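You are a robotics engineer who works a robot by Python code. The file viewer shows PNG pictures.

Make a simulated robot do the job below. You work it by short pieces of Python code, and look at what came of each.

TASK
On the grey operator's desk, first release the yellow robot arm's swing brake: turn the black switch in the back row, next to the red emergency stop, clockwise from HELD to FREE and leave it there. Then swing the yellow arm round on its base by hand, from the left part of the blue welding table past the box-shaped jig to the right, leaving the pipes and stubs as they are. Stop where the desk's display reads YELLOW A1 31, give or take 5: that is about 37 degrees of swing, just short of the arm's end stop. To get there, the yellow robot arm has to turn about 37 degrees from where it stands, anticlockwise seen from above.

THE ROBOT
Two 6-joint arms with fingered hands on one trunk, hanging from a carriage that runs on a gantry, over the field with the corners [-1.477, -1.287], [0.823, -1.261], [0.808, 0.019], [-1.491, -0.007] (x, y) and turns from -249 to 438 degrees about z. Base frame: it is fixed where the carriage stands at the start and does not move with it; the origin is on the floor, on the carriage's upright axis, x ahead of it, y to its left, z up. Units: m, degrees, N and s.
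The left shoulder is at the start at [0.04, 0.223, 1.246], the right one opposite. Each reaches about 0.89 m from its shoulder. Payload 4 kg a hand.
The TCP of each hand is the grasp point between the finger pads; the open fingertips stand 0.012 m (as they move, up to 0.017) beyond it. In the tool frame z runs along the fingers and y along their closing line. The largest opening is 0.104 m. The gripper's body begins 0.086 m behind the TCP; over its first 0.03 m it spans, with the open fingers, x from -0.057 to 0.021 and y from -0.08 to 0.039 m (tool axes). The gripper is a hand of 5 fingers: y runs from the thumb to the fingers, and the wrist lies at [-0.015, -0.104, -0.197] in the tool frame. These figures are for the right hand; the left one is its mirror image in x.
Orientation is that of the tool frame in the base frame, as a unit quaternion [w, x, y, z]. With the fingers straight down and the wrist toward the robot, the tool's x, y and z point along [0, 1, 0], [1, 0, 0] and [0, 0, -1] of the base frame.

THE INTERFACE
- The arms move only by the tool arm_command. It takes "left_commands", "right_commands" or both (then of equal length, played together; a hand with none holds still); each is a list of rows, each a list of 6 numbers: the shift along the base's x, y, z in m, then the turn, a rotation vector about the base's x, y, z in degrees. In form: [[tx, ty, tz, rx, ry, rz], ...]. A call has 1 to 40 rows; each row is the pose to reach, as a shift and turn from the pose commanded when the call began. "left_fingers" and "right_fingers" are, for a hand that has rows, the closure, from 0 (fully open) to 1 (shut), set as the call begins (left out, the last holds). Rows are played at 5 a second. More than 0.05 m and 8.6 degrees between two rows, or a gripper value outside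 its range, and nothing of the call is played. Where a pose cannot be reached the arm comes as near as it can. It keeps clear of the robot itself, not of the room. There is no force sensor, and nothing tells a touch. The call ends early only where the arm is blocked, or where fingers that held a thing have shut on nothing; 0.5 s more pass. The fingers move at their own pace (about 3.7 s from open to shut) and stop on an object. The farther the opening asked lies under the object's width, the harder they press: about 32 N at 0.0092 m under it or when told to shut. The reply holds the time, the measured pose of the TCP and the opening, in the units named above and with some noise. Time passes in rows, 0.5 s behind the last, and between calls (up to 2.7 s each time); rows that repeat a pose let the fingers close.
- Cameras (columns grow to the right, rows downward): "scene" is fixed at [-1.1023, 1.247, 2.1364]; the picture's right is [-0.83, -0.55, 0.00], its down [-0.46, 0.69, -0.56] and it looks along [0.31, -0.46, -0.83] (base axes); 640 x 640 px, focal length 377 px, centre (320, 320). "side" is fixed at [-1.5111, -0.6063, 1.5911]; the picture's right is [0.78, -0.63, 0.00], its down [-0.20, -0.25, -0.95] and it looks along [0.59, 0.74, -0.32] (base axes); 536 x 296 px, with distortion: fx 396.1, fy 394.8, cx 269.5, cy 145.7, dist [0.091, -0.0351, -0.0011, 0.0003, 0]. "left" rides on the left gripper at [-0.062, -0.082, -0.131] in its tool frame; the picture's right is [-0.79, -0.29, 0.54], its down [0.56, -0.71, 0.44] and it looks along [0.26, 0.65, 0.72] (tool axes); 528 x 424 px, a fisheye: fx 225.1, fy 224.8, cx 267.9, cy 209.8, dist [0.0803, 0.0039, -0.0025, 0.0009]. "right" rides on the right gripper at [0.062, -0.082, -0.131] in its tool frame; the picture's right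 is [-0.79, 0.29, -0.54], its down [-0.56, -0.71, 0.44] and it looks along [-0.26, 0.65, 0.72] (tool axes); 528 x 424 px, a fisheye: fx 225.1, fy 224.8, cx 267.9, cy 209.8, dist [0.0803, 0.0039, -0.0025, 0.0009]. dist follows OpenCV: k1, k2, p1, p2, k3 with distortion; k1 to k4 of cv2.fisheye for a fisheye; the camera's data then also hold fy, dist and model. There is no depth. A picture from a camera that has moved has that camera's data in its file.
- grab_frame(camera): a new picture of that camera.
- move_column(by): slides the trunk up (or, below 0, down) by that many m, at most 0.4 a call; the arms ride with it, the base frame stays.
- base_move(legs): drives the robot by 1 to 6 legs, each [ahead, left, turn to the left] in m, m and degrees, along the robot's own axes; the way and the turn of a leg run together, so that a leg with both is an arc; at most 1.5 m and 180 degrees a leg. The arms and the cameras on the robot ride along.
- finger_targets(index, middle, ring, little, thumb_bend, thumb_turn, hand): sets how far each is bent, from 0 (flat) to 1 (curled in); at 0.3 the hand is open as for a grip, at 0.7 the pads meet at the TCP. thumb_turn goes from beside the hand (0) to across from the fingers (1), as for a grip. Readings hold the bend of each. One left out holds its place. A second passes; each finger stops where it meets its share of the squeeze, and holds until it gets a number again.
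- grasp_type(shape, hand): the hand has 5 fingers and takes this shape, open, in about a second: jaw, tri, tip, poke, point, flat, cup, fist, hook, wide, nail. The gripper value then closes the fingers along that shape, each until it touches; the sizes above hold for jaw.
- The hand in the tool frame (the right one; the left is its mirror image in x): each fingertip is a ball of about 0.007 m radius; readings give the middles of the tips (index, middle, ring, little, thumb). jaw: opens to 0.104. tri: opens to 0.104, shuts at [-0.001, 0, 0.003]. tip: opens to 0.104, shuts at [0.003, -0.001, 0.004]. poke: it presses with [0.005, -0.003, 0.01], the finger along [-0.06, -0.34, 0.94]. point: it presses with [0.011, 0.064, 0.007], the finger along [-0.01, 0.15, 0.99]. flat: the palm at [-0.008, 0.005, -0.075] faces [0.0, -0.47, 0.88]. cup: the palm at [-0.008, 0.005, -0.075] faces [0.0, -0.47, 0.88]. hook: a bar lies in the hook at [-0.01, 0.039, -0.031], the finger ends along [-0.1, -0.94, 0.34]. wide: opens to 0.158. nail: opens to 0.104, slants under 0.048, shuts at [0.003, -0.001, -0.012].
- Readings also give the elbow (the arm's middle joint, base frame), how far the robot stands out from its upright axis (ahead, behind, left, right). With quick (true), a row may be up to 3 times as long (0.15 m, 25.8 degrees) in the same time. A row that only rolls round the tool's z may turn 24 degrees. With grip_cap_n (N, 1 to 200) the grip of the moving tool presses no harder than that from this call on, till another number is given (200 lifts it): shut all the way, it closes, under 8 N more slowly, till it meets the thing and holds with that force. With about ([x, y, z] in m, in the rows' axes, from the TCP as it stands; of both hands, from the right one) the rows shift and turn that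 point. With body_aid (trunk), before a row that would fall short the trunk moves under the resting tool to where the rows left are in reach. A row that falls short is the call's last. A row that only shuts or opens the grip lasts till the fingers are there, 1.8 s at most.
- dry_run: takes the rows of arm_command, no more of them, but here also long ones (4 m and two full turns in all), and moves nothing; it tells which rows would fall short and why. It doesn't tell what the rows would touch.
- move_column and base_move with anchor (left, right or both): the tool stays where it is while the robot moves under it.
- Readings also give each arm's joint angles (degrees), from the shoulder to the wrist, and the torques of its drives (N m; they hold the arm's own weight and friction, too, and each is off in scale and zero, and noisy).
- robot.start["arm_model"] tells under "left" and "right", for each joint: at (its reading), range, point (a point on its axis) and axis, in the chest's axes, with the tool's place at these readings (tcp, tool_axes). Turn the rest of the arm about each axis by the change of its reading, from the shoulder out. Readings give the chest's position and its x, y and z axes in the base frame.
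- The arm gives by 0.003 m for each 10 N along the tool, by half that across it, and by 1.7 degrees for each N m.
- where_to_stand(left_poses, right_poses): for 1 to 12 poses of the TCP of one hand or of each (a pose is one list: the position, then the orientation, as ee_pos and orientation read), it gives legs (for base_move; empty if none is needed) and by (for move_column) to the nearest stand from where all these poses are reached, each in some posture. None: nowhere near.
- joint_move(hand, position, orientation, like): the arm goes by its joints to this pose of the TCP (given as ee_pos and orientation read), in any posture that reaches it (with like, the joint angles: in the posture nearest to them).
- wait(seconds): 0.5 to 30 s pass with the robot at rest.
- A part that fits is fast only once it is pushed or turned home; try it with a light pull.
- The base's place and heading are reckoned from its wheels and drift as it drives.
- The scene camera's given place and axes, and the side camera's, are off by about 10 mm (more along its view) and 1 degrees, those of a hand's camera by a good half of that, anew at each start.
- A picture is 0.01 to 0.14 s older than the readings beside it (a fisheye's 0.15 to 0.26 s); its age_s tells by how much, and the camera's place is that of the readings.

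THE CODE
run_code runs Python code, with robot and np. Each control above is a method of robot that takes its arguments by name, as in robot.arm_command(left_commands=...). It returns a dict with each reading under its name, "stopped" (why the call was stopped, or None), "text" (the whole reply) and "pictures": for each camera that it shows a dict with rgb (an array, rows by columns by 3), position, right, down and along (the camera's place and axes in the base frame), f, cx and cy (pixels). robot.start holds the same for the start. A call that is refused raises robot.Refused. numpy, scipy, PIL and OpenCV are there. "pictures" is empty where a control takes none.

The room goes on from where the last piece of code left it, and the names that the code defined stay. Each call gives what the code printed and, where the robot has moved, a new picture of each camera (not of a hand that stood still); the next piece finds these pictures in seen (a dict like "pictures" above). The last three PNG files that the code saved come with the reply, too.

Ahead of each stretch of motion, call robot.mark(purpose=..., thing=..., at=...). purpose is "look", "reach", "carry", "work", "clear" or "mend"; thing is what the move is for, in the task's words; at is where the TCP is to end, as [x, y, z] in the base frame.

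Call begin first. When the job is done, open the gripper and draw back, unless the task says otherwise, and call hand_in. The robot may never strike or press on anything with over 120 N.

Request:
begin()

```text
The code runs in /workdir/runs/start0.
t: 0.0
left_ee_pos: [0.2083, 0.3183, 1.3645]
left_orientation: [0.0, 0.707, 0.707, 0.0]
left_opening: 0.1036
left_shape: jaw
left_bend: [0.3, 0.3, 0.3, 0.3, 0.3, 0.98]
left_fingertips: [[-0.0109, 0.0584, 0.003], [0.0102, 0.0592, 0.0035], [0.031, 0.0592, -0.0003], [0.0551, 0.0547, -0.0189], [0.0, -0.0593, 0.002]]
left_joint angles: [52.3, 128.9, 0.0, 120.0, -48.8, 85.7, -157.0]
left_joint torques: [-1.94, 5.84, 0.95, -6.02, 0.4, -0.79, 0.11]
left_elbow: [-0.1125, 0.4914, 1.4009]
right_ee_pos: [0.5923, -0.4253, 1.1793]
right_orientation: [0.001, 0.707, 0.707, 0.0]
right_opening: 0.1037
right_shape: jaw
right_bend: [0.3, 0.3, 0.3, 0.3, 0.3, 0.98]
right_fingertips: [[0.0113, 0.0573, 0.0035], [-0.0096, 0.0596, 0.0042], [-0.031, 0.0586, 0.0], [-0.0549, 0.0547, -0.0179], [-0.0002, -0.0582, 0.002]]
right_joint angles: [-27.7, 138.4, 0.0, 81.7, -32.5, 31.9, 169.6]
right_joint torques: [14.94, 10.83, -0.28, -5.05, 0.87, -0.73, -0.08]
right_elbow: [0.1847, -0.4515, 1.4598]
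trunk travel left (down, up): [-0.419, 0.381]
robot x, y, heading: [0.0018, -0.002, 0.0]
stands out: [0.669, 0.19, 0.571, 0.547]
chest position: [-0.0003, -0.0007, 1.2464]
chest axes: [[1.0, 0.0, 0.0], [0.0, 1.0, 0.0], [0.0, 0.0, 1.0]]
at 0 s; pictures: scene, right, left, side
```

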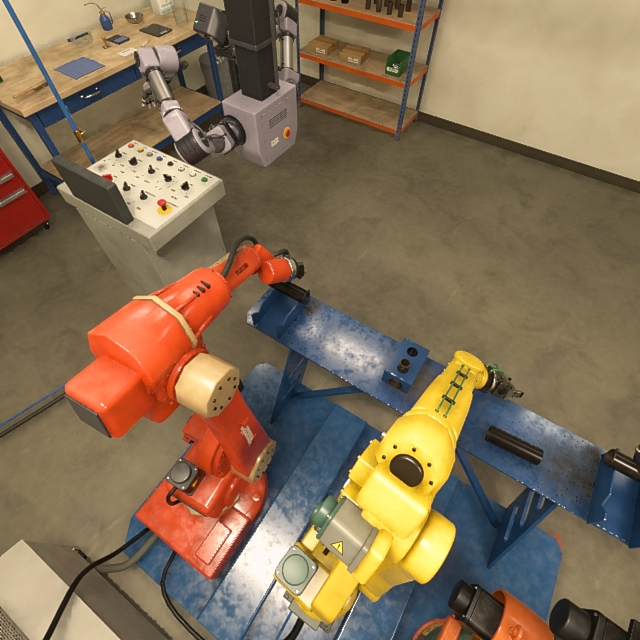

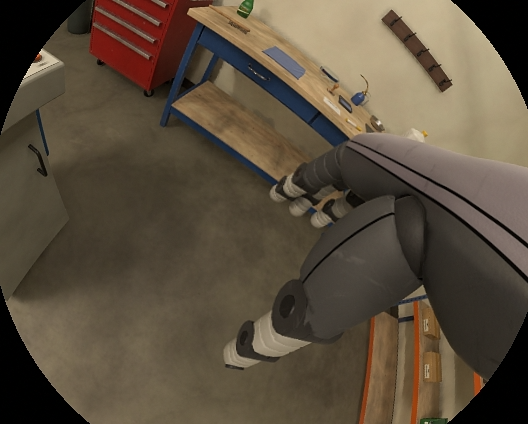

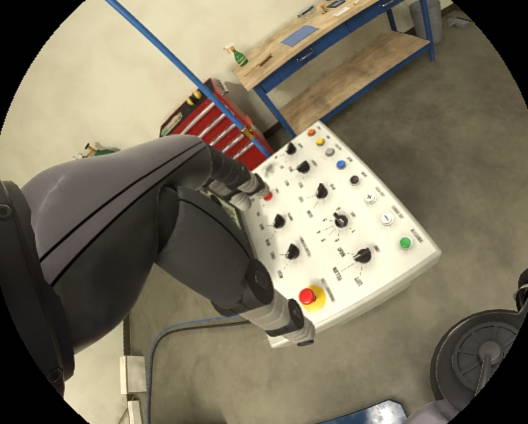

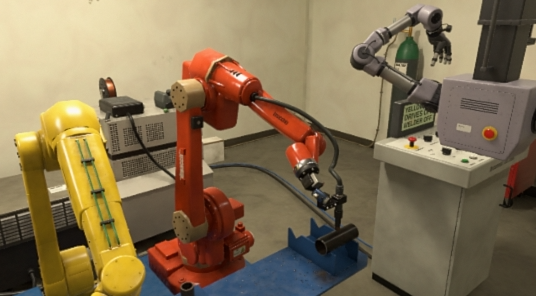

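```python
from PIL import Image
import json
S=robot.start
print(S.keys())
for k,v in S['pictures'].items():
    print(k,{a:b for a,b in v.items() if a!='rgb'})
    Image.fromarray(v['rgb']).save(f'start_{k}.png')
print(S['arm_model'])
def crop(p,box,s,name):
    im=Image.fromarray(p['rgb'] if isinstance(p,dict) else p).crop(box)
    im=im.resize((int(im.width*s),int(im.height*s)),Image.LANCZOS); im.save(name)
P=S['pictures']
crop(P['scene'],(40,120,240,280),5,'a.png')
crop(P['left'],(220,110,460,360),4,'b.png')
crop(P['side'],(0,0,536,296),2.4,'c.png')
```

```text
dict_keys(['stopped', 'text', 't', 'left_ee_pos', 'left_orientation', 'left_opening', 'left_shape', 'left_bend', 'left_fingertips', 'left_joint angles', 'left_joint torques', 'left_elbow', 'right_ee_pos', 'right_orientation', 'right_opening', 'right_shape', 'right_bend', 'right_fingertips', 'right_joint angles', 'right_joint torques', 'right_elbow', 'trunk travel left (down, up)', 'robot x, y, heading', 'stands out', 'chest position', 'chest axes', 'pictures', 'arm_model'])
scene {'position': array([-1.1023,  1.247 ,  2.1364]), 'right': array([-0.8325, -0.554 ,  0.    ]), 'down': array([-0.4608,  0.6924, -0.5552]), 'along': array([ 0.3076, -0.4622, -0.8317]), 'f': 377.4, 'cx': 320.0, 'cy': 320.0, 'age_s': 0.115}
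right {'position': array([ 0.5106, -0.3611,  1.3107]), 'right': array([ 0.2882, -0.7884,  0.5435]), 'down': array([-0.7058, -0.5585, -0.4359]), 'along': array([ 0.6471, -0.2581, -0.7174]), 'f': 225.1, 'cx': 267.9, 'cy': 209.8, 'fy': 224.8, 'dist': array([ 0.0803,  0.0039, -0.0025,  0.0009]), 'model': 'fisheye', 'age_s': 0.193}
left {'position': array([0.1252, 0.2554, 1.4973]), 'right': array([-0.2887, -0.7887, -0.5427]), 'down': array([-0.7059,  0.5583, -0.4359]), 'along': array([ 0.6467,  0.2573, -0.718 ]), 'f': 225.1, 'cx': 267.9, 'cy': 209.8, 'fy': 224.8, 'dist': array([ 0.0803,  0.0039, -0.0025,  0.0009]), 'model': 'fisheye', 'age_s': 0.191}
side {'position': array([-1.5111, -0.6063,  1.5911]), 'right': array([ 0.7782, -0.628 ,  0.    ]), 'down': array([-0.2016, -0.2498, -0.9471]), 'along': array([ 0.5948,  0.737 , -0.321 ]), 'f': 396.1, 'cx': 269.5, 'cy': 145.7, 'fy': 394.8, 'dist': array([ 0.091 , -0.0351, -0.0011,  0.0003,  0.    ]), 'model': 'radial', 'age_s': 0.137}
{'left': {'at': [52.34, 128.94, 0.0, 120.02, -48.78, 85.75, -157.04], 'range': [[-66.0, 170.0], [-23.0, 147.0], [0.0, 0.0], [2.0, 144.0], [-164.0, 164.0], [-115.0, 115.0], [-172.0, 172.0]], 'point': [[0.04, 0.1524, 0.0], [0.04, 0.223, 0.0], [-0.0114, 0.3033, 0.0397], [-0.1127, 0.4907, 0.1561], [-0.0396, 0.4726, 0.2269], [0.1043, 0.3333, 0.3159], [0.1374, 0.3333, 0.272]], 'axis': [[0.0, -1.0, 0.0], [0.611, 0.0, 0.7916], [0.0, 0.0, 0.0], [0.6158, 0.6285, -0.4752], [-0.7779, 0.3891, -0.4934], [0.3116, 0.9207, 0.2348], [-0.6018, 0.0, 0.7986]], 'slides': [False, False, False, False, False, False, False], 'tcp': [0.2087, 0.3183, 0.1186], 'tool_axes': [[0.0, 1.0, 0.0001], [1.0, 0.0, 0.0], [0.0, 0.0001, -1.0]]}, 'right': {'at': [-27.71, 138.36, 0.0, 81.73, -32.52, 31.87, 169.64], 'range': [[-66.0, 170.0], [-23.0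, 147.0], [0.0, 0.0], [2.0, 144.0], [-164.0, 164.0], [-115.0, 115.0], [-172.0, 172.0]], 'point': [[0.04, -0.1523, 0.0], [0.04, -0.223, 0.0], [0.0759, -0.2916, 0.0683], [0.1864, -0.4516, 0.2136], [0.2845, -0.481, 0.1994], [0.488, -0.4395, 0.1295], [0.5211, -0.4395, 0.0856]], 'axis': [[0.0, -1.0, 0.0], [-0.8853, 0.0, 0.4649], [0.0, 0.0, 0.0], [0.3089, 0.7474, 0.5882], [0.9261, -0.0956, -0.3649], [0.1441, 0.9837, 0.108], [0.6025, -0.0006, -0.7981]], 'slides': [False, False, False, False, False, False, False], 'tcp': [0.5926, -0.4246, -0.0676], 'tool_axes': [[0.0005, 1.0, -0.0004], [1.0, -0.0005, 0.0008], [0.0008, -0.0004, -1.0]]}}
at 0 s; pictures: a.png, b.png, c.png
```

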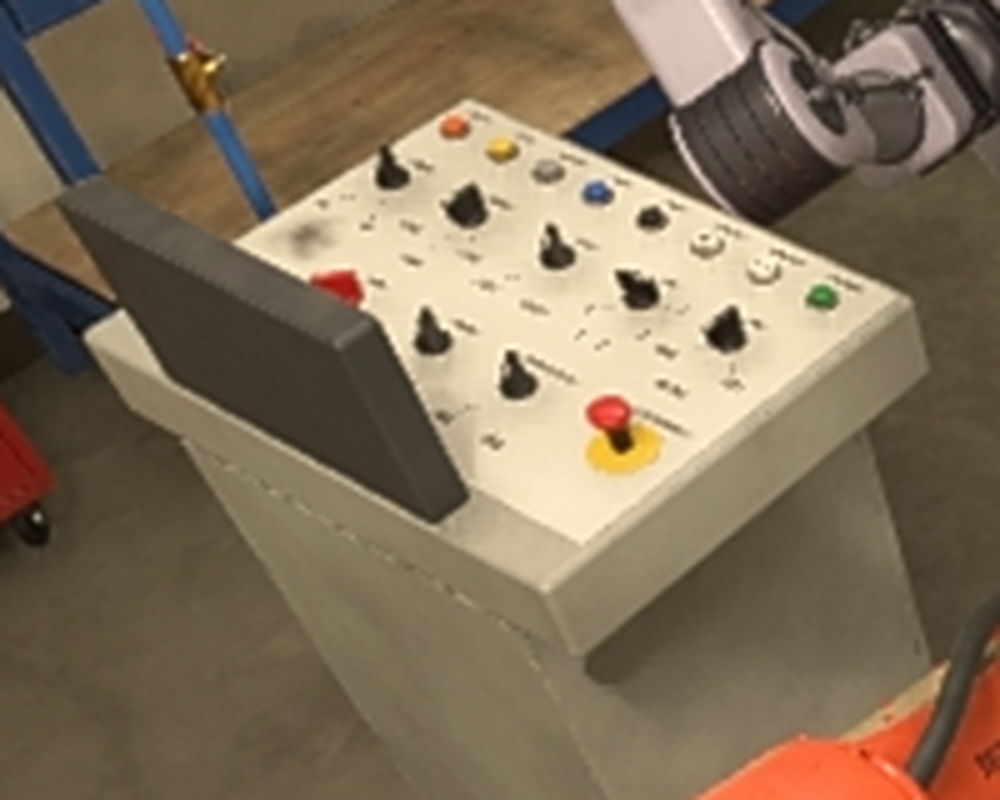

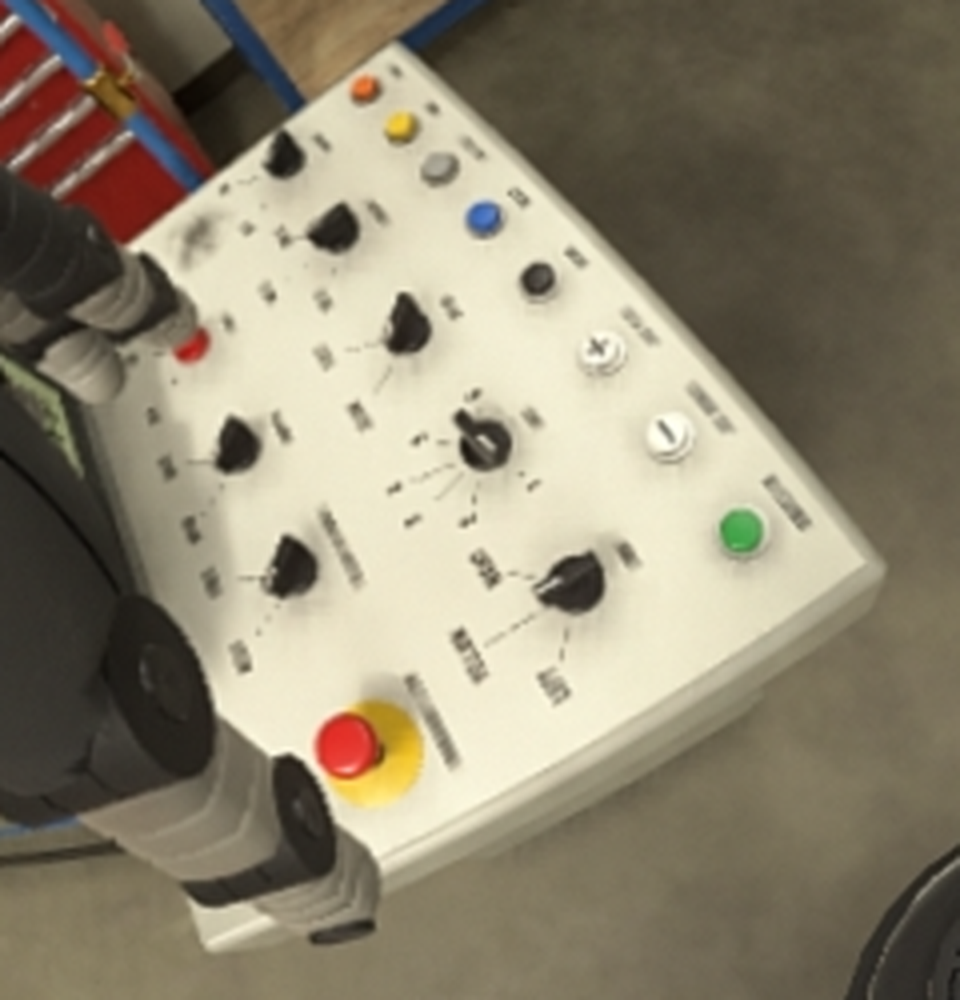

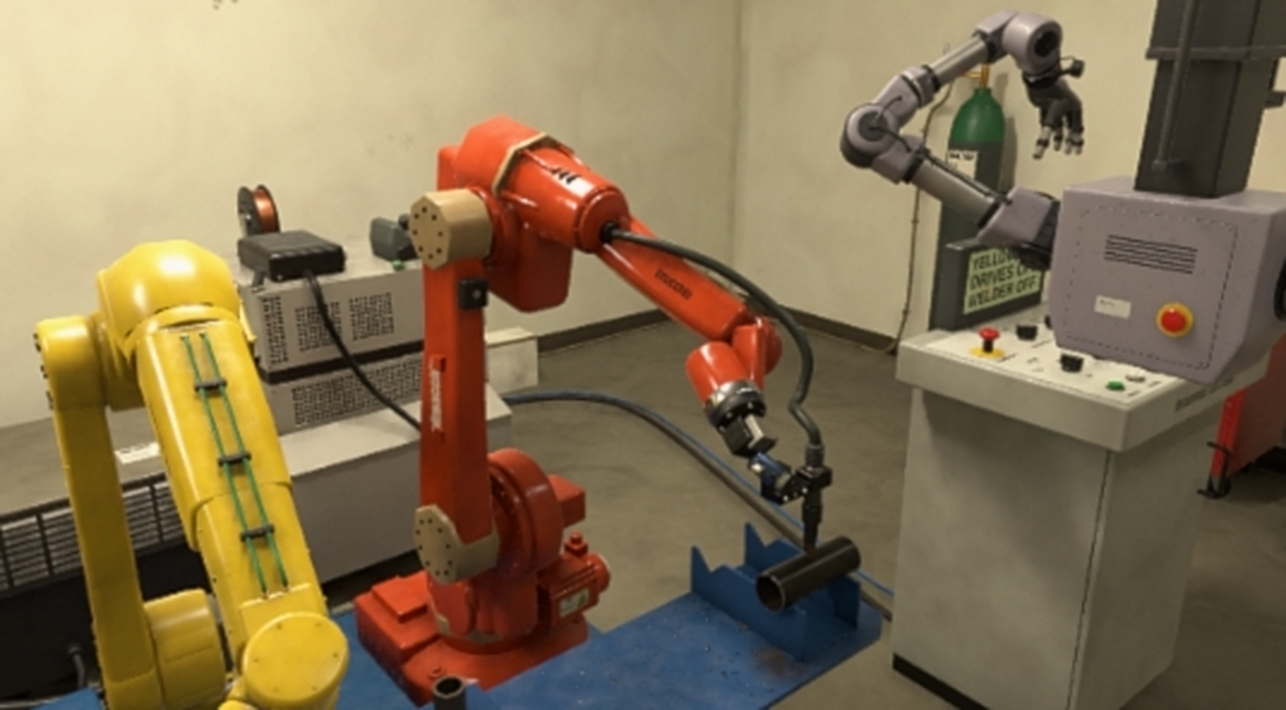

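```python
import cv2
from scipy.spatial.transform import Rotation as Rot
def ray(p,uv):
    K=np.array([[p['f'],0,p['cx']],[0,p.get('fy',p['f']),p['cy']],[0,0,1.]])
    pt=np.array(uv,float).reshape(-1,1,2)
    m=p.get('model')
    if m=='fisheye': n=cv2.fisheye.undistortPoints(pt,K,np.array(p['dist'],float))
    elif m=='radial': n=cv2.undistortPoints(pt,K,np.array(p['dist'],float))
    else: n=cv2.undistortPoints(pt,K,None)
    n=n.reshape(2)
    d=n[0]*np.array(p['right'])+n[1]*np.array(p['down'])+np.array(p['along'])
    return np.array(p['position'],float),d/np.linalg.norm(d)
def proj(p,X):
    X=np.atleast_2d(np.array(X,float))-p['position']
    c=np.stack([X@p['right'],X@p['down'],X@p['along']],1)
    m=p.get('model'); fy=p.get('fy',p['f'])
    if m=='fisheye':
        r=np.hypot(c[:,0],c[:,1]); th=np.arctan2(r,c[:,2]); k=p['dist']
        td=th*(1+k[0]*th**2+k[1]*th**4+k[2]*th**6+k[3]*th**8)
        x=c[:,0]/np.maximum(r,1e-9)*td; y=c[:,1]/np.maximum(r,1e-9)*td
    else:
        x=c[:,0]/c[:,2]; y=c[:,1]/c[:,2]
        if m=='radial':
            k1,k2,p1,p2,k3=p['dist']; r2=x*x+y*y; s=1+k1*r2+k2*r2**2+k3*r2**3
            x,y=x*s+2*p1*x*y+p2*(r2+2*x*x), y*s+p1*(r2+2*y*y)+2*p2*x*y
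    return np.stack([x*p['f']+p['cx'],y*fy+p['cy']],1)
def tri(obs):
    A=np.zeros((3,3));b=np.zeros(3);R=[]
    for p,uv in obs:
        o,d=ray(p,uv); M=np.eye(3)-np.outer(d,d); A+=M;b+=M@o;R.append((o,M))
    X=np.linalg.solve(A,b)
    return X,[round(float(np.linalg.norm(M@(X-o))),4) for o,M in R]
def onz(p,uv,z):
    o,d=ray(p,uv); return o+d*(z-o[2])/d[2]
def grab(c,n=1):
    fs=[]
    for i in range(n):
        r=robot.grab_frame(camera=c); p=r['pictures'][c]; fs.append(p['rgb'].astype(float))
    p=dict(p); p['rgb']=np.mean(fs,0).round().astype(np.uint8); return p
np.set_printoptions(precision=4,suppress=True)
sc=lambda x,y:(40+x/5-.5,120+y/5-.5)
lf=lambda x,y:(220+x/4-.5,110+y/4-.5)
sd=lambda x,y:(x/2.4-.5,y/2.4-.5)
pts={'estop':(sc(608,410),lf(345,745),sd(989,332)),'green':(sc(822,295),lf(741,530),sd(1115,384)),'blue':(sc(597,190),lf(484,217),None),'orange':(sc(454,125),lf(365,88),None),'sw':(sc(518,382),lf(294,568),None),'blk':(sc(652,215),lf(537,279),None),'c_fl':(sc(912,296),lf(878,566),sd(1128,412)),'c_fr':(sc(468,100),lf(395,42),None),'c_bl':(sc(547,590),lf(208,948),sd(898,347))}
for k,(a,b,c) in pts.items():
    print(k,tri([(P['scene'],a),(P['left'],b)]), tri([(P['scene'],a),(P['left'],b),(P['side'],c)]) if c else '')
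r=robot.grab_frame(camera='left'); print(r['t'] if 't' in r else r.keys())
L0=grab('left',8); SC0=grab('scene',8); SD0=grab('side',8)
crop(L0,(265,225,335,315),10,'a.png')
crop(SD0,(380,90,480,180),9,'b.png')
crop(SC0,(220,260,640,640),2.5,'c.png')
```

```text
estop (array([0.3052, 0.4496, 0.969 ]), [0.0152, 0.0152]) (array([0.2995, 0.4554, 0.97  ]), [0.0158, 0.0172, 0.0114])
green (array([0.2995, 0.1776, 0.94  ]), [0.016, 0.016]) (array([0.2957, 0.1822, 0.9366]), [0.0163, 0.0182, 0.0123])
blue (array([0.6401, 0.173 , 0.9231]), [0.0151, 0.0151]) 
orange (array([0.8895, 0.1681, 0.9084]), [0.012, 0.012]) 
sw (array([0.4565, 0.4452, 0.9299]), [0.0144, 0.0144]) 
blk (array([0.551 , 0.1753, 0.9295]), [0.0149, 0.0149]) 
c_fl (array([0.2333, 0.1228, 0.9348]), [0.0132, 0.0132]) (array([0.2334, 0.1226, 0.9188]), [0.0174, 0.0153, 0.0167])
c_fr (array([0.9529, 0.1049, 0.8859]), [0.0119, 0.0119]) 
c_bl (array([0.2313, 0.6196, 0.9159]), [0.014, 0.014]) (array([0.2266, 0.6264, 0.9105]), [0.0183, 0.0137, 0.014])
dict_keys(['stopped', 'text', 'taken', 'pictures'])
at 0 s; pictures: a.png, b.png, c.png
```

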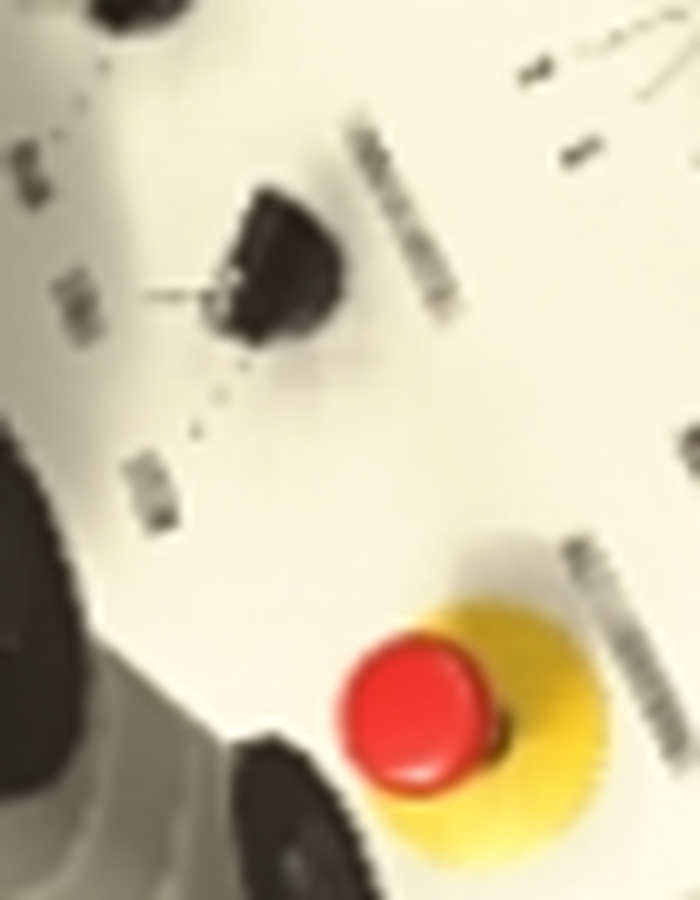

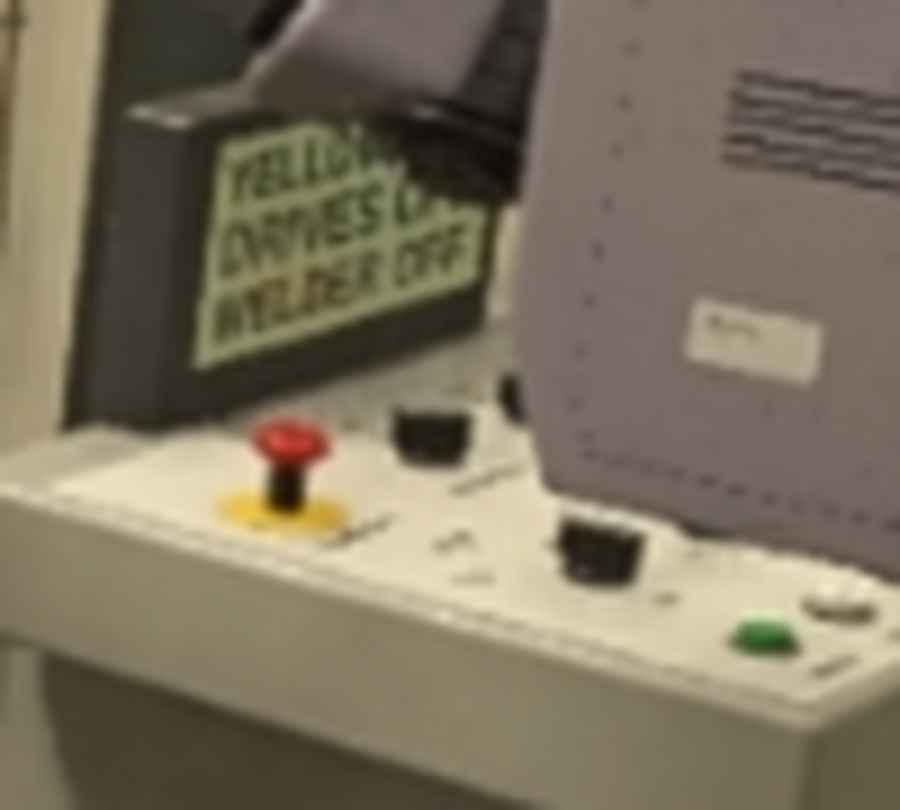

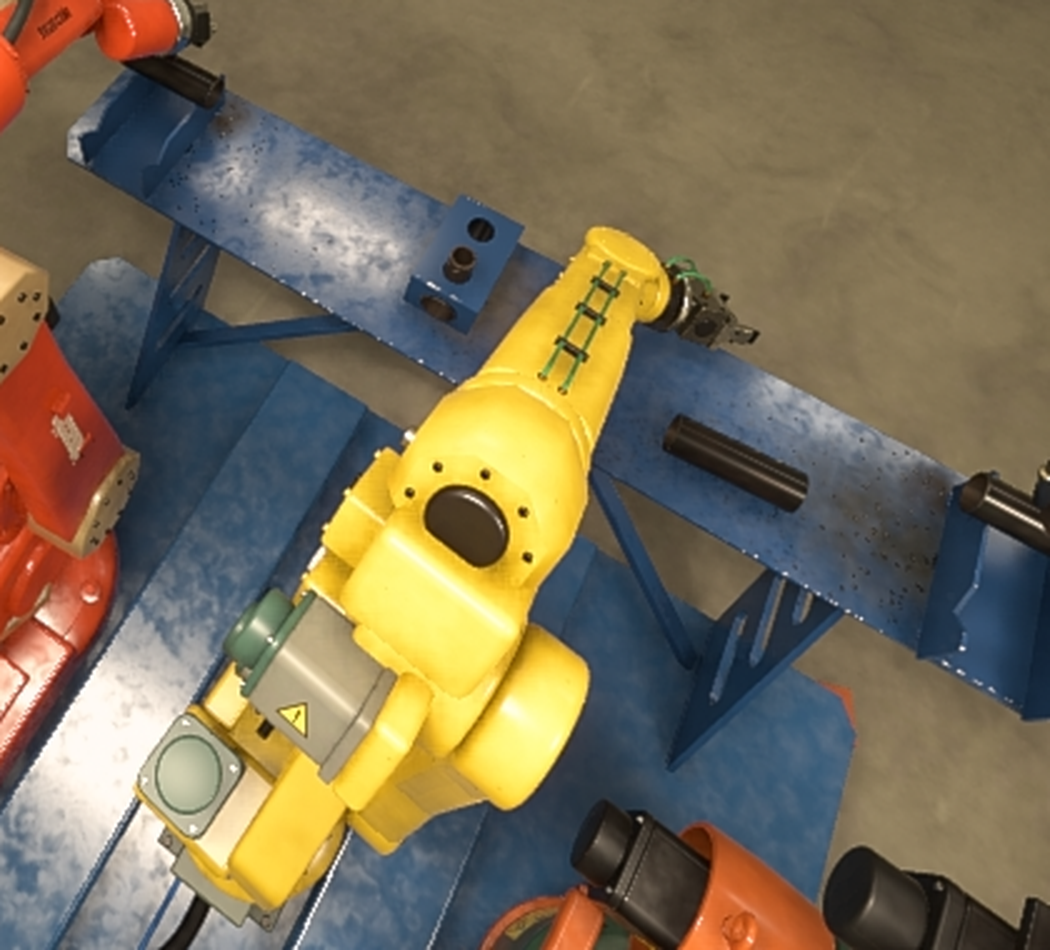

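```python
def Rq(q): return Rot.from_quat([q[1],q[2],q[3],q[0]])
def tips(r,h): return np.array(r[h+'_ee_pos'])+Rq(r[h+'_orientation']).apply(np.array(r[h+'_fingertips']))
from PIL import ImageDraw
def crop(p,box,s,name,pts=None,grid=None):
    im=Image.fromarray(p['rgb']).crop(box)
    im=im.resize((int(im.width*s),int(im.height*s)),Image.BICUBIC)
    d=ImageDraw.Draw(im)
    if pts is not None:
        for i,(u,v) in enumerate(proj(p,pts)):
            x=(u+.5-box[0])*s;y=(v+.5-box[1])*s
            d.ellipse([x-3,y-3,x+3,y+3],outline=(0,255,255)); d.text((x+5,y),str(i),fill=(0,255,255))
    if grid:
        for u in range((box[0]//grid+1)*grid,box[2],grid):
            x=(u+.5-box[0])*s; d.line([x,0,x,8],fill=(255,0,255)); d.text((x+2,8),str(u),fill=(255,0,255))
        for v in range((box[1]//grid+1)*grid,box[3],grid):
            y=(v+.5-box[1])*s; d.line([0,y,8,y],fill=(255,0,255)); d.text((10,y-4),str(v),fill=(255,0,255))
    im.save(name)
def rect(p,x0,x1,y0,y1,z,res,name=None,step=0.05):
    xs=np.arange(x0,x1,res);ys=np.arange(y1,y0,-res)
    X,Y=np.meshgrid(xs,ys); uv=proj(p,np.stack([X.ravel(),Y.ravel(),np.full(X.size,z)],1)).astype(np.float32)
    im=cv2.remap(p['rgb'],uv[:,0].reshape(X.shape),uv[:,1].reshape(X.shape),cv2.INTER_CUBIC)
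    if name:
        I=Image.fromarray(im);d=ImageDraw.Draw(I)
        for x in np.arange(np.ceil(x0/step)*step,x1,step):
            u=(x-x0)/res; d.line([u,0,u,10],fill=(255,0,255)); d.text((u+2,10),'%.2f'%x,fill=(255,0,255))
        for y in np.arange(np.ceil(y0/step)*step,y1,step):
            v=(y1-y)/res; d.line([0,v,10,v],fill=(255,0,255)); d.text((12,v-4),'%.2f'%y,fill=(255,0,255))
        I.save(name)
    return im
T=tips(S,'left')
crop(SD0,(400,0,470,80),12,'a.png',T,10)
crop(SC0,(120,0,310,170),6,'b.png',np.vstack([T,tips(S,'right'),S['left_elbow'],S['right_elbow']]),10)
_=rect(L0,0.2,1.0,0.05,0.7,0.92,0.0007,'c.png')
```

```text
at 0 s; pictures: a.png, b.png, c.png
```

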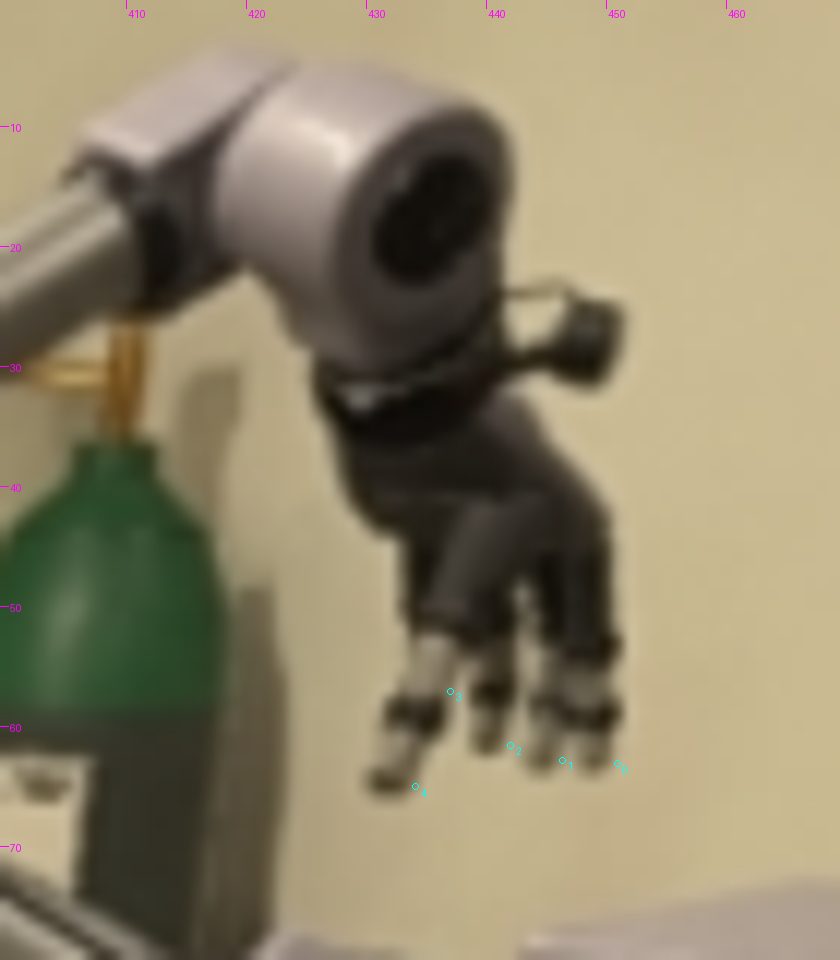

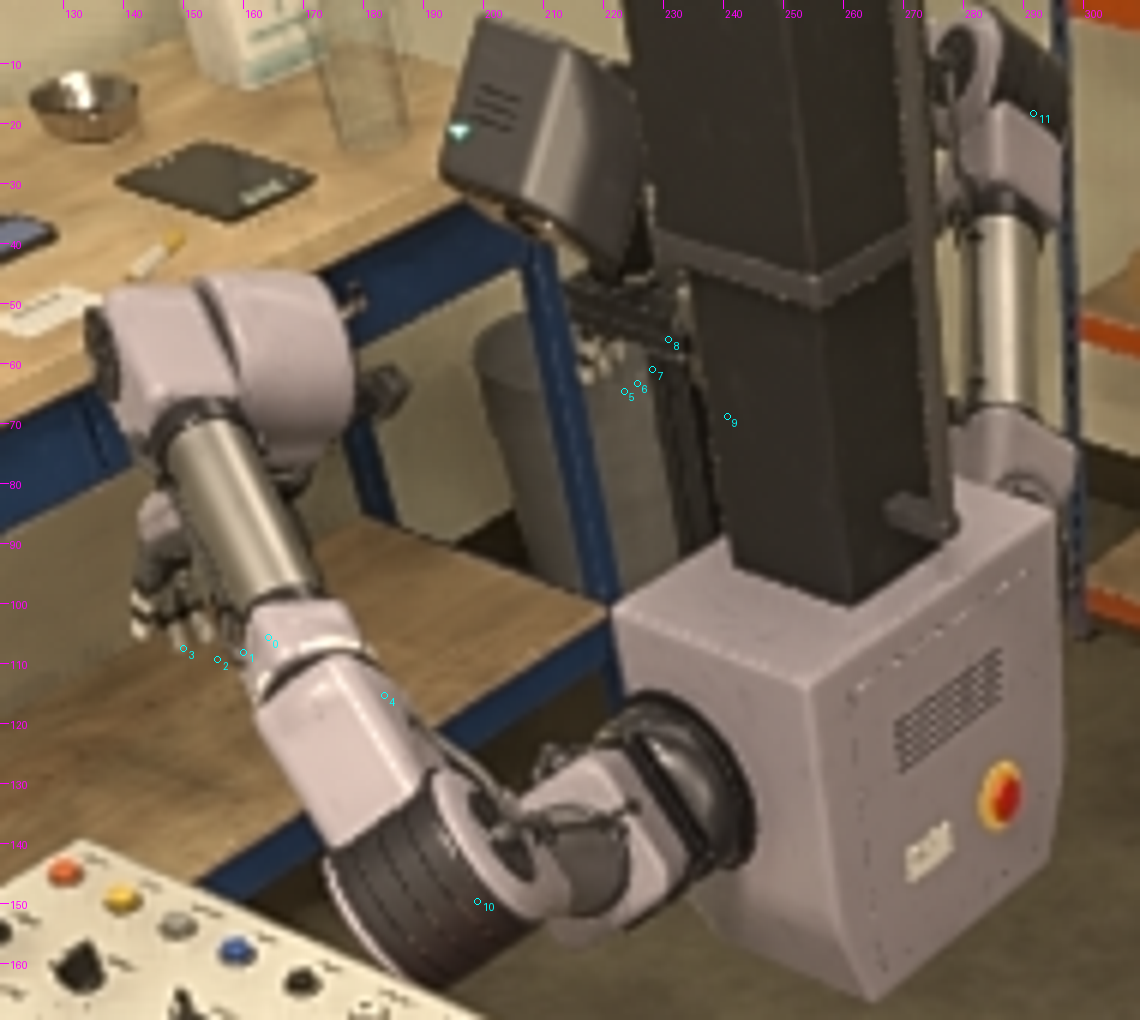

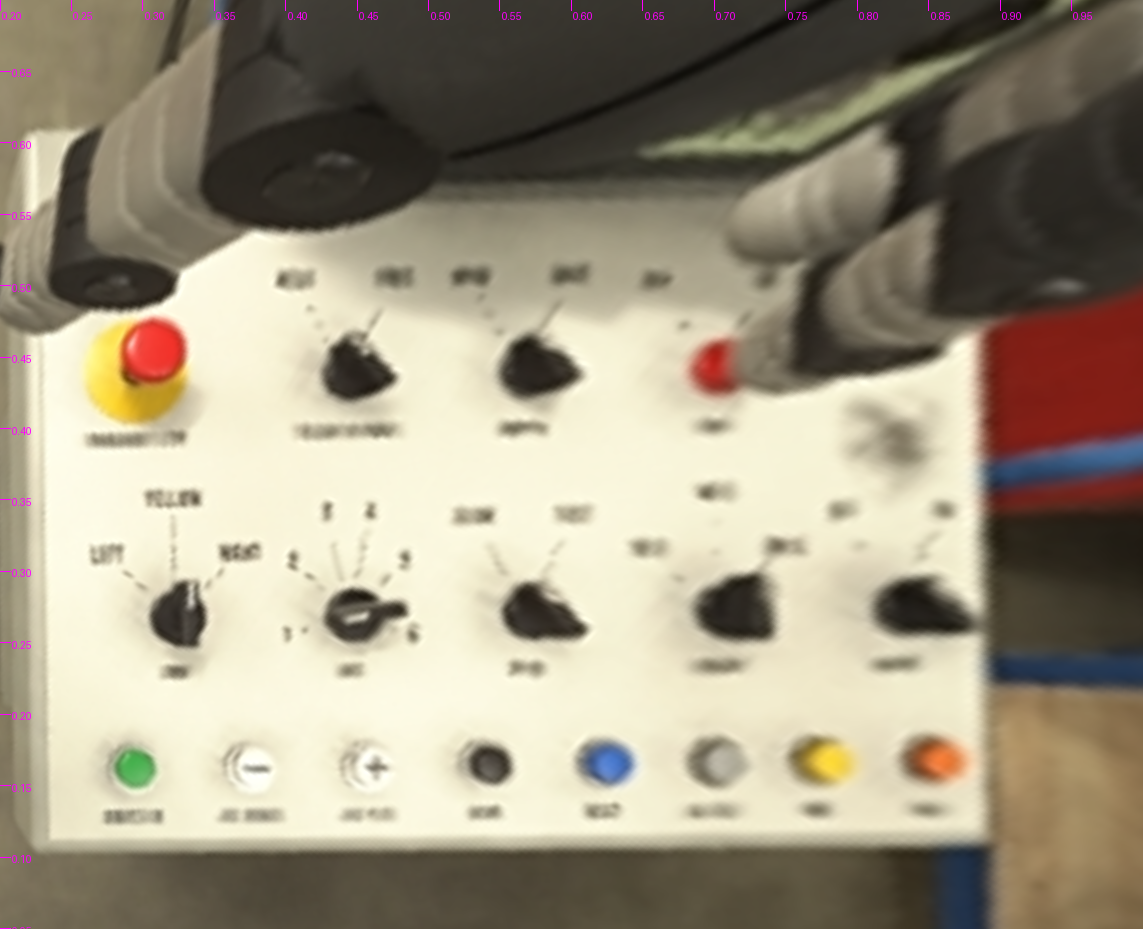

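```python
crop(SC0,(370,320,540,470),7,'a.png',None,10)
crop(SD0,(0,90,210,296),5.5,'b.png',None,10)
crop(SC0,(225,225,345,355),8,'c.png',None,10)
```

```text
at 0 s; pictures: a.png, b.png, c.png
```

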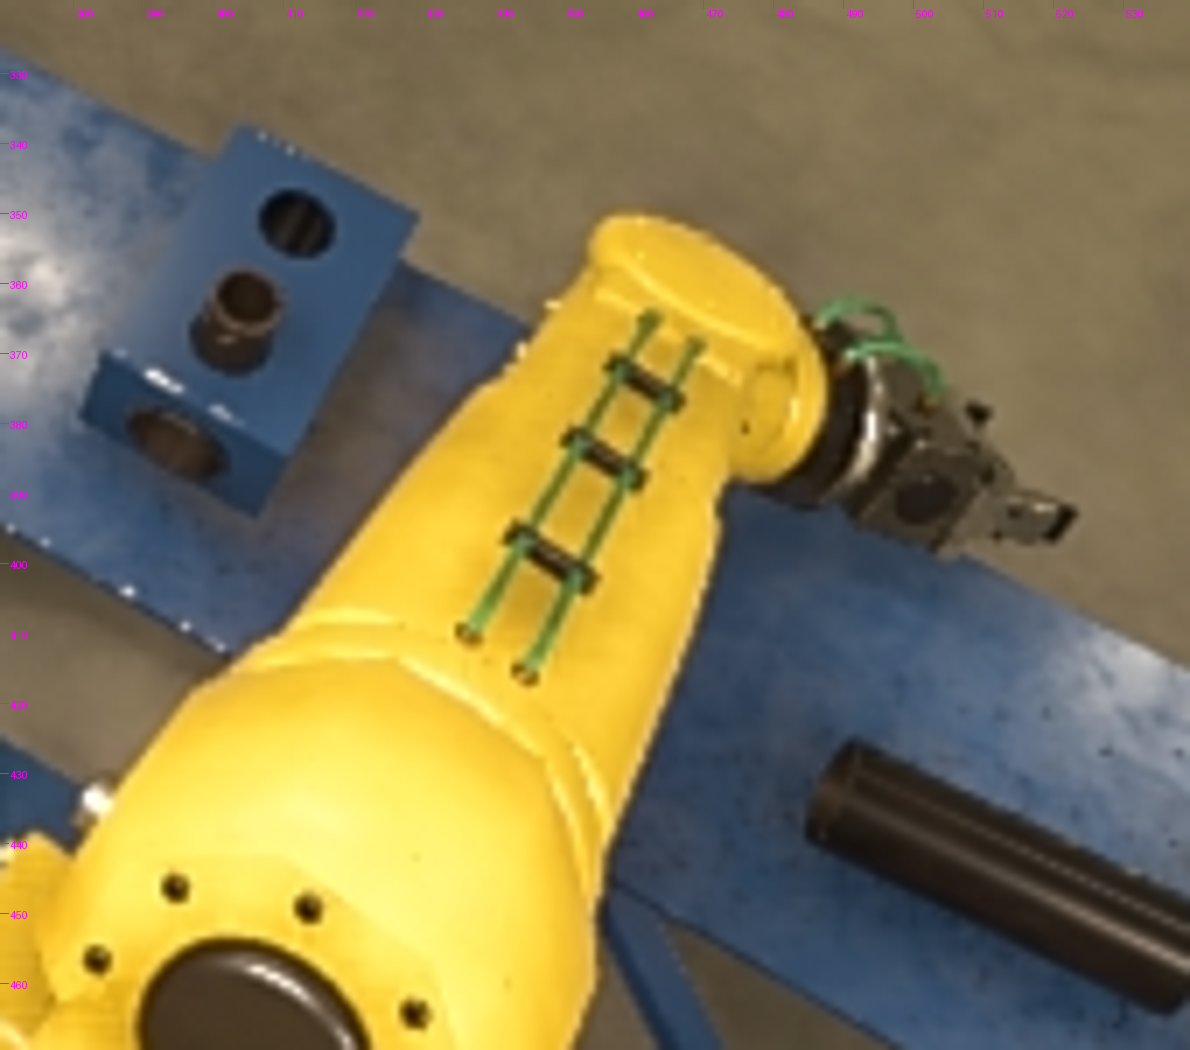

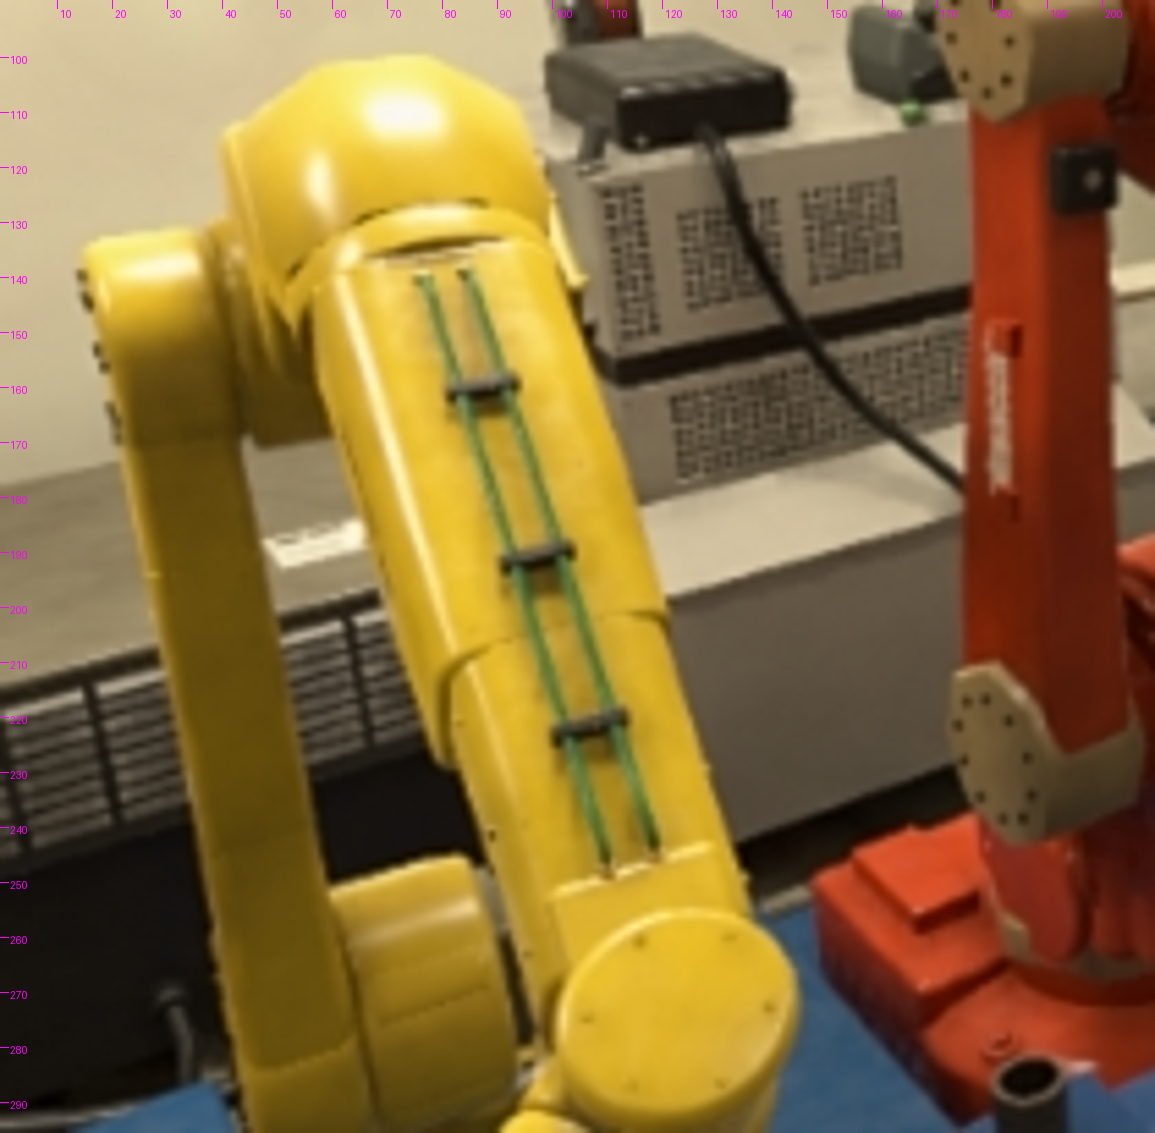

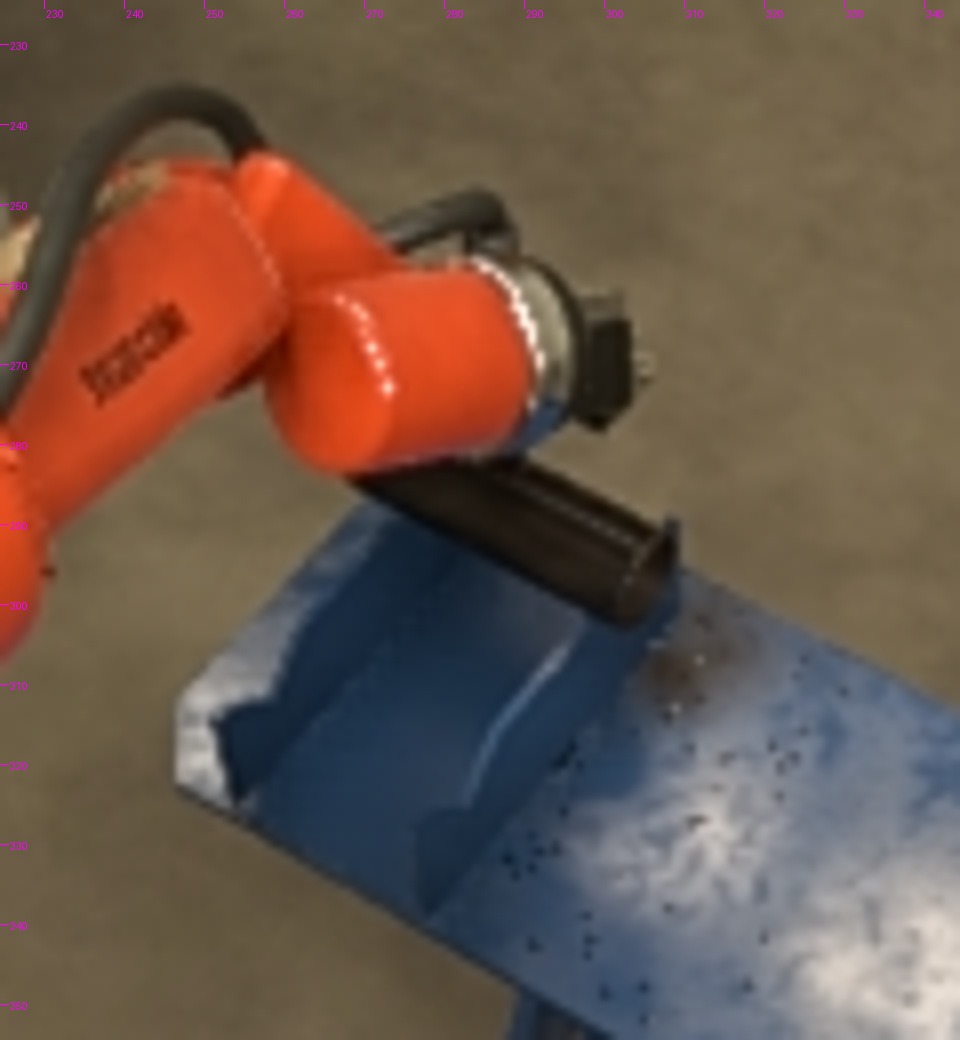

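```python
crop(SD0,(270,180,400,296),8,'a.png',None,10)
crop(SC0,(260,470,440,640),6,'b.png',None,10)
crop(L0,(290,360,450,424),7,'c.png',None,10)
```

```text
at 0 s; pictures: a.png, b.png, c.png
```

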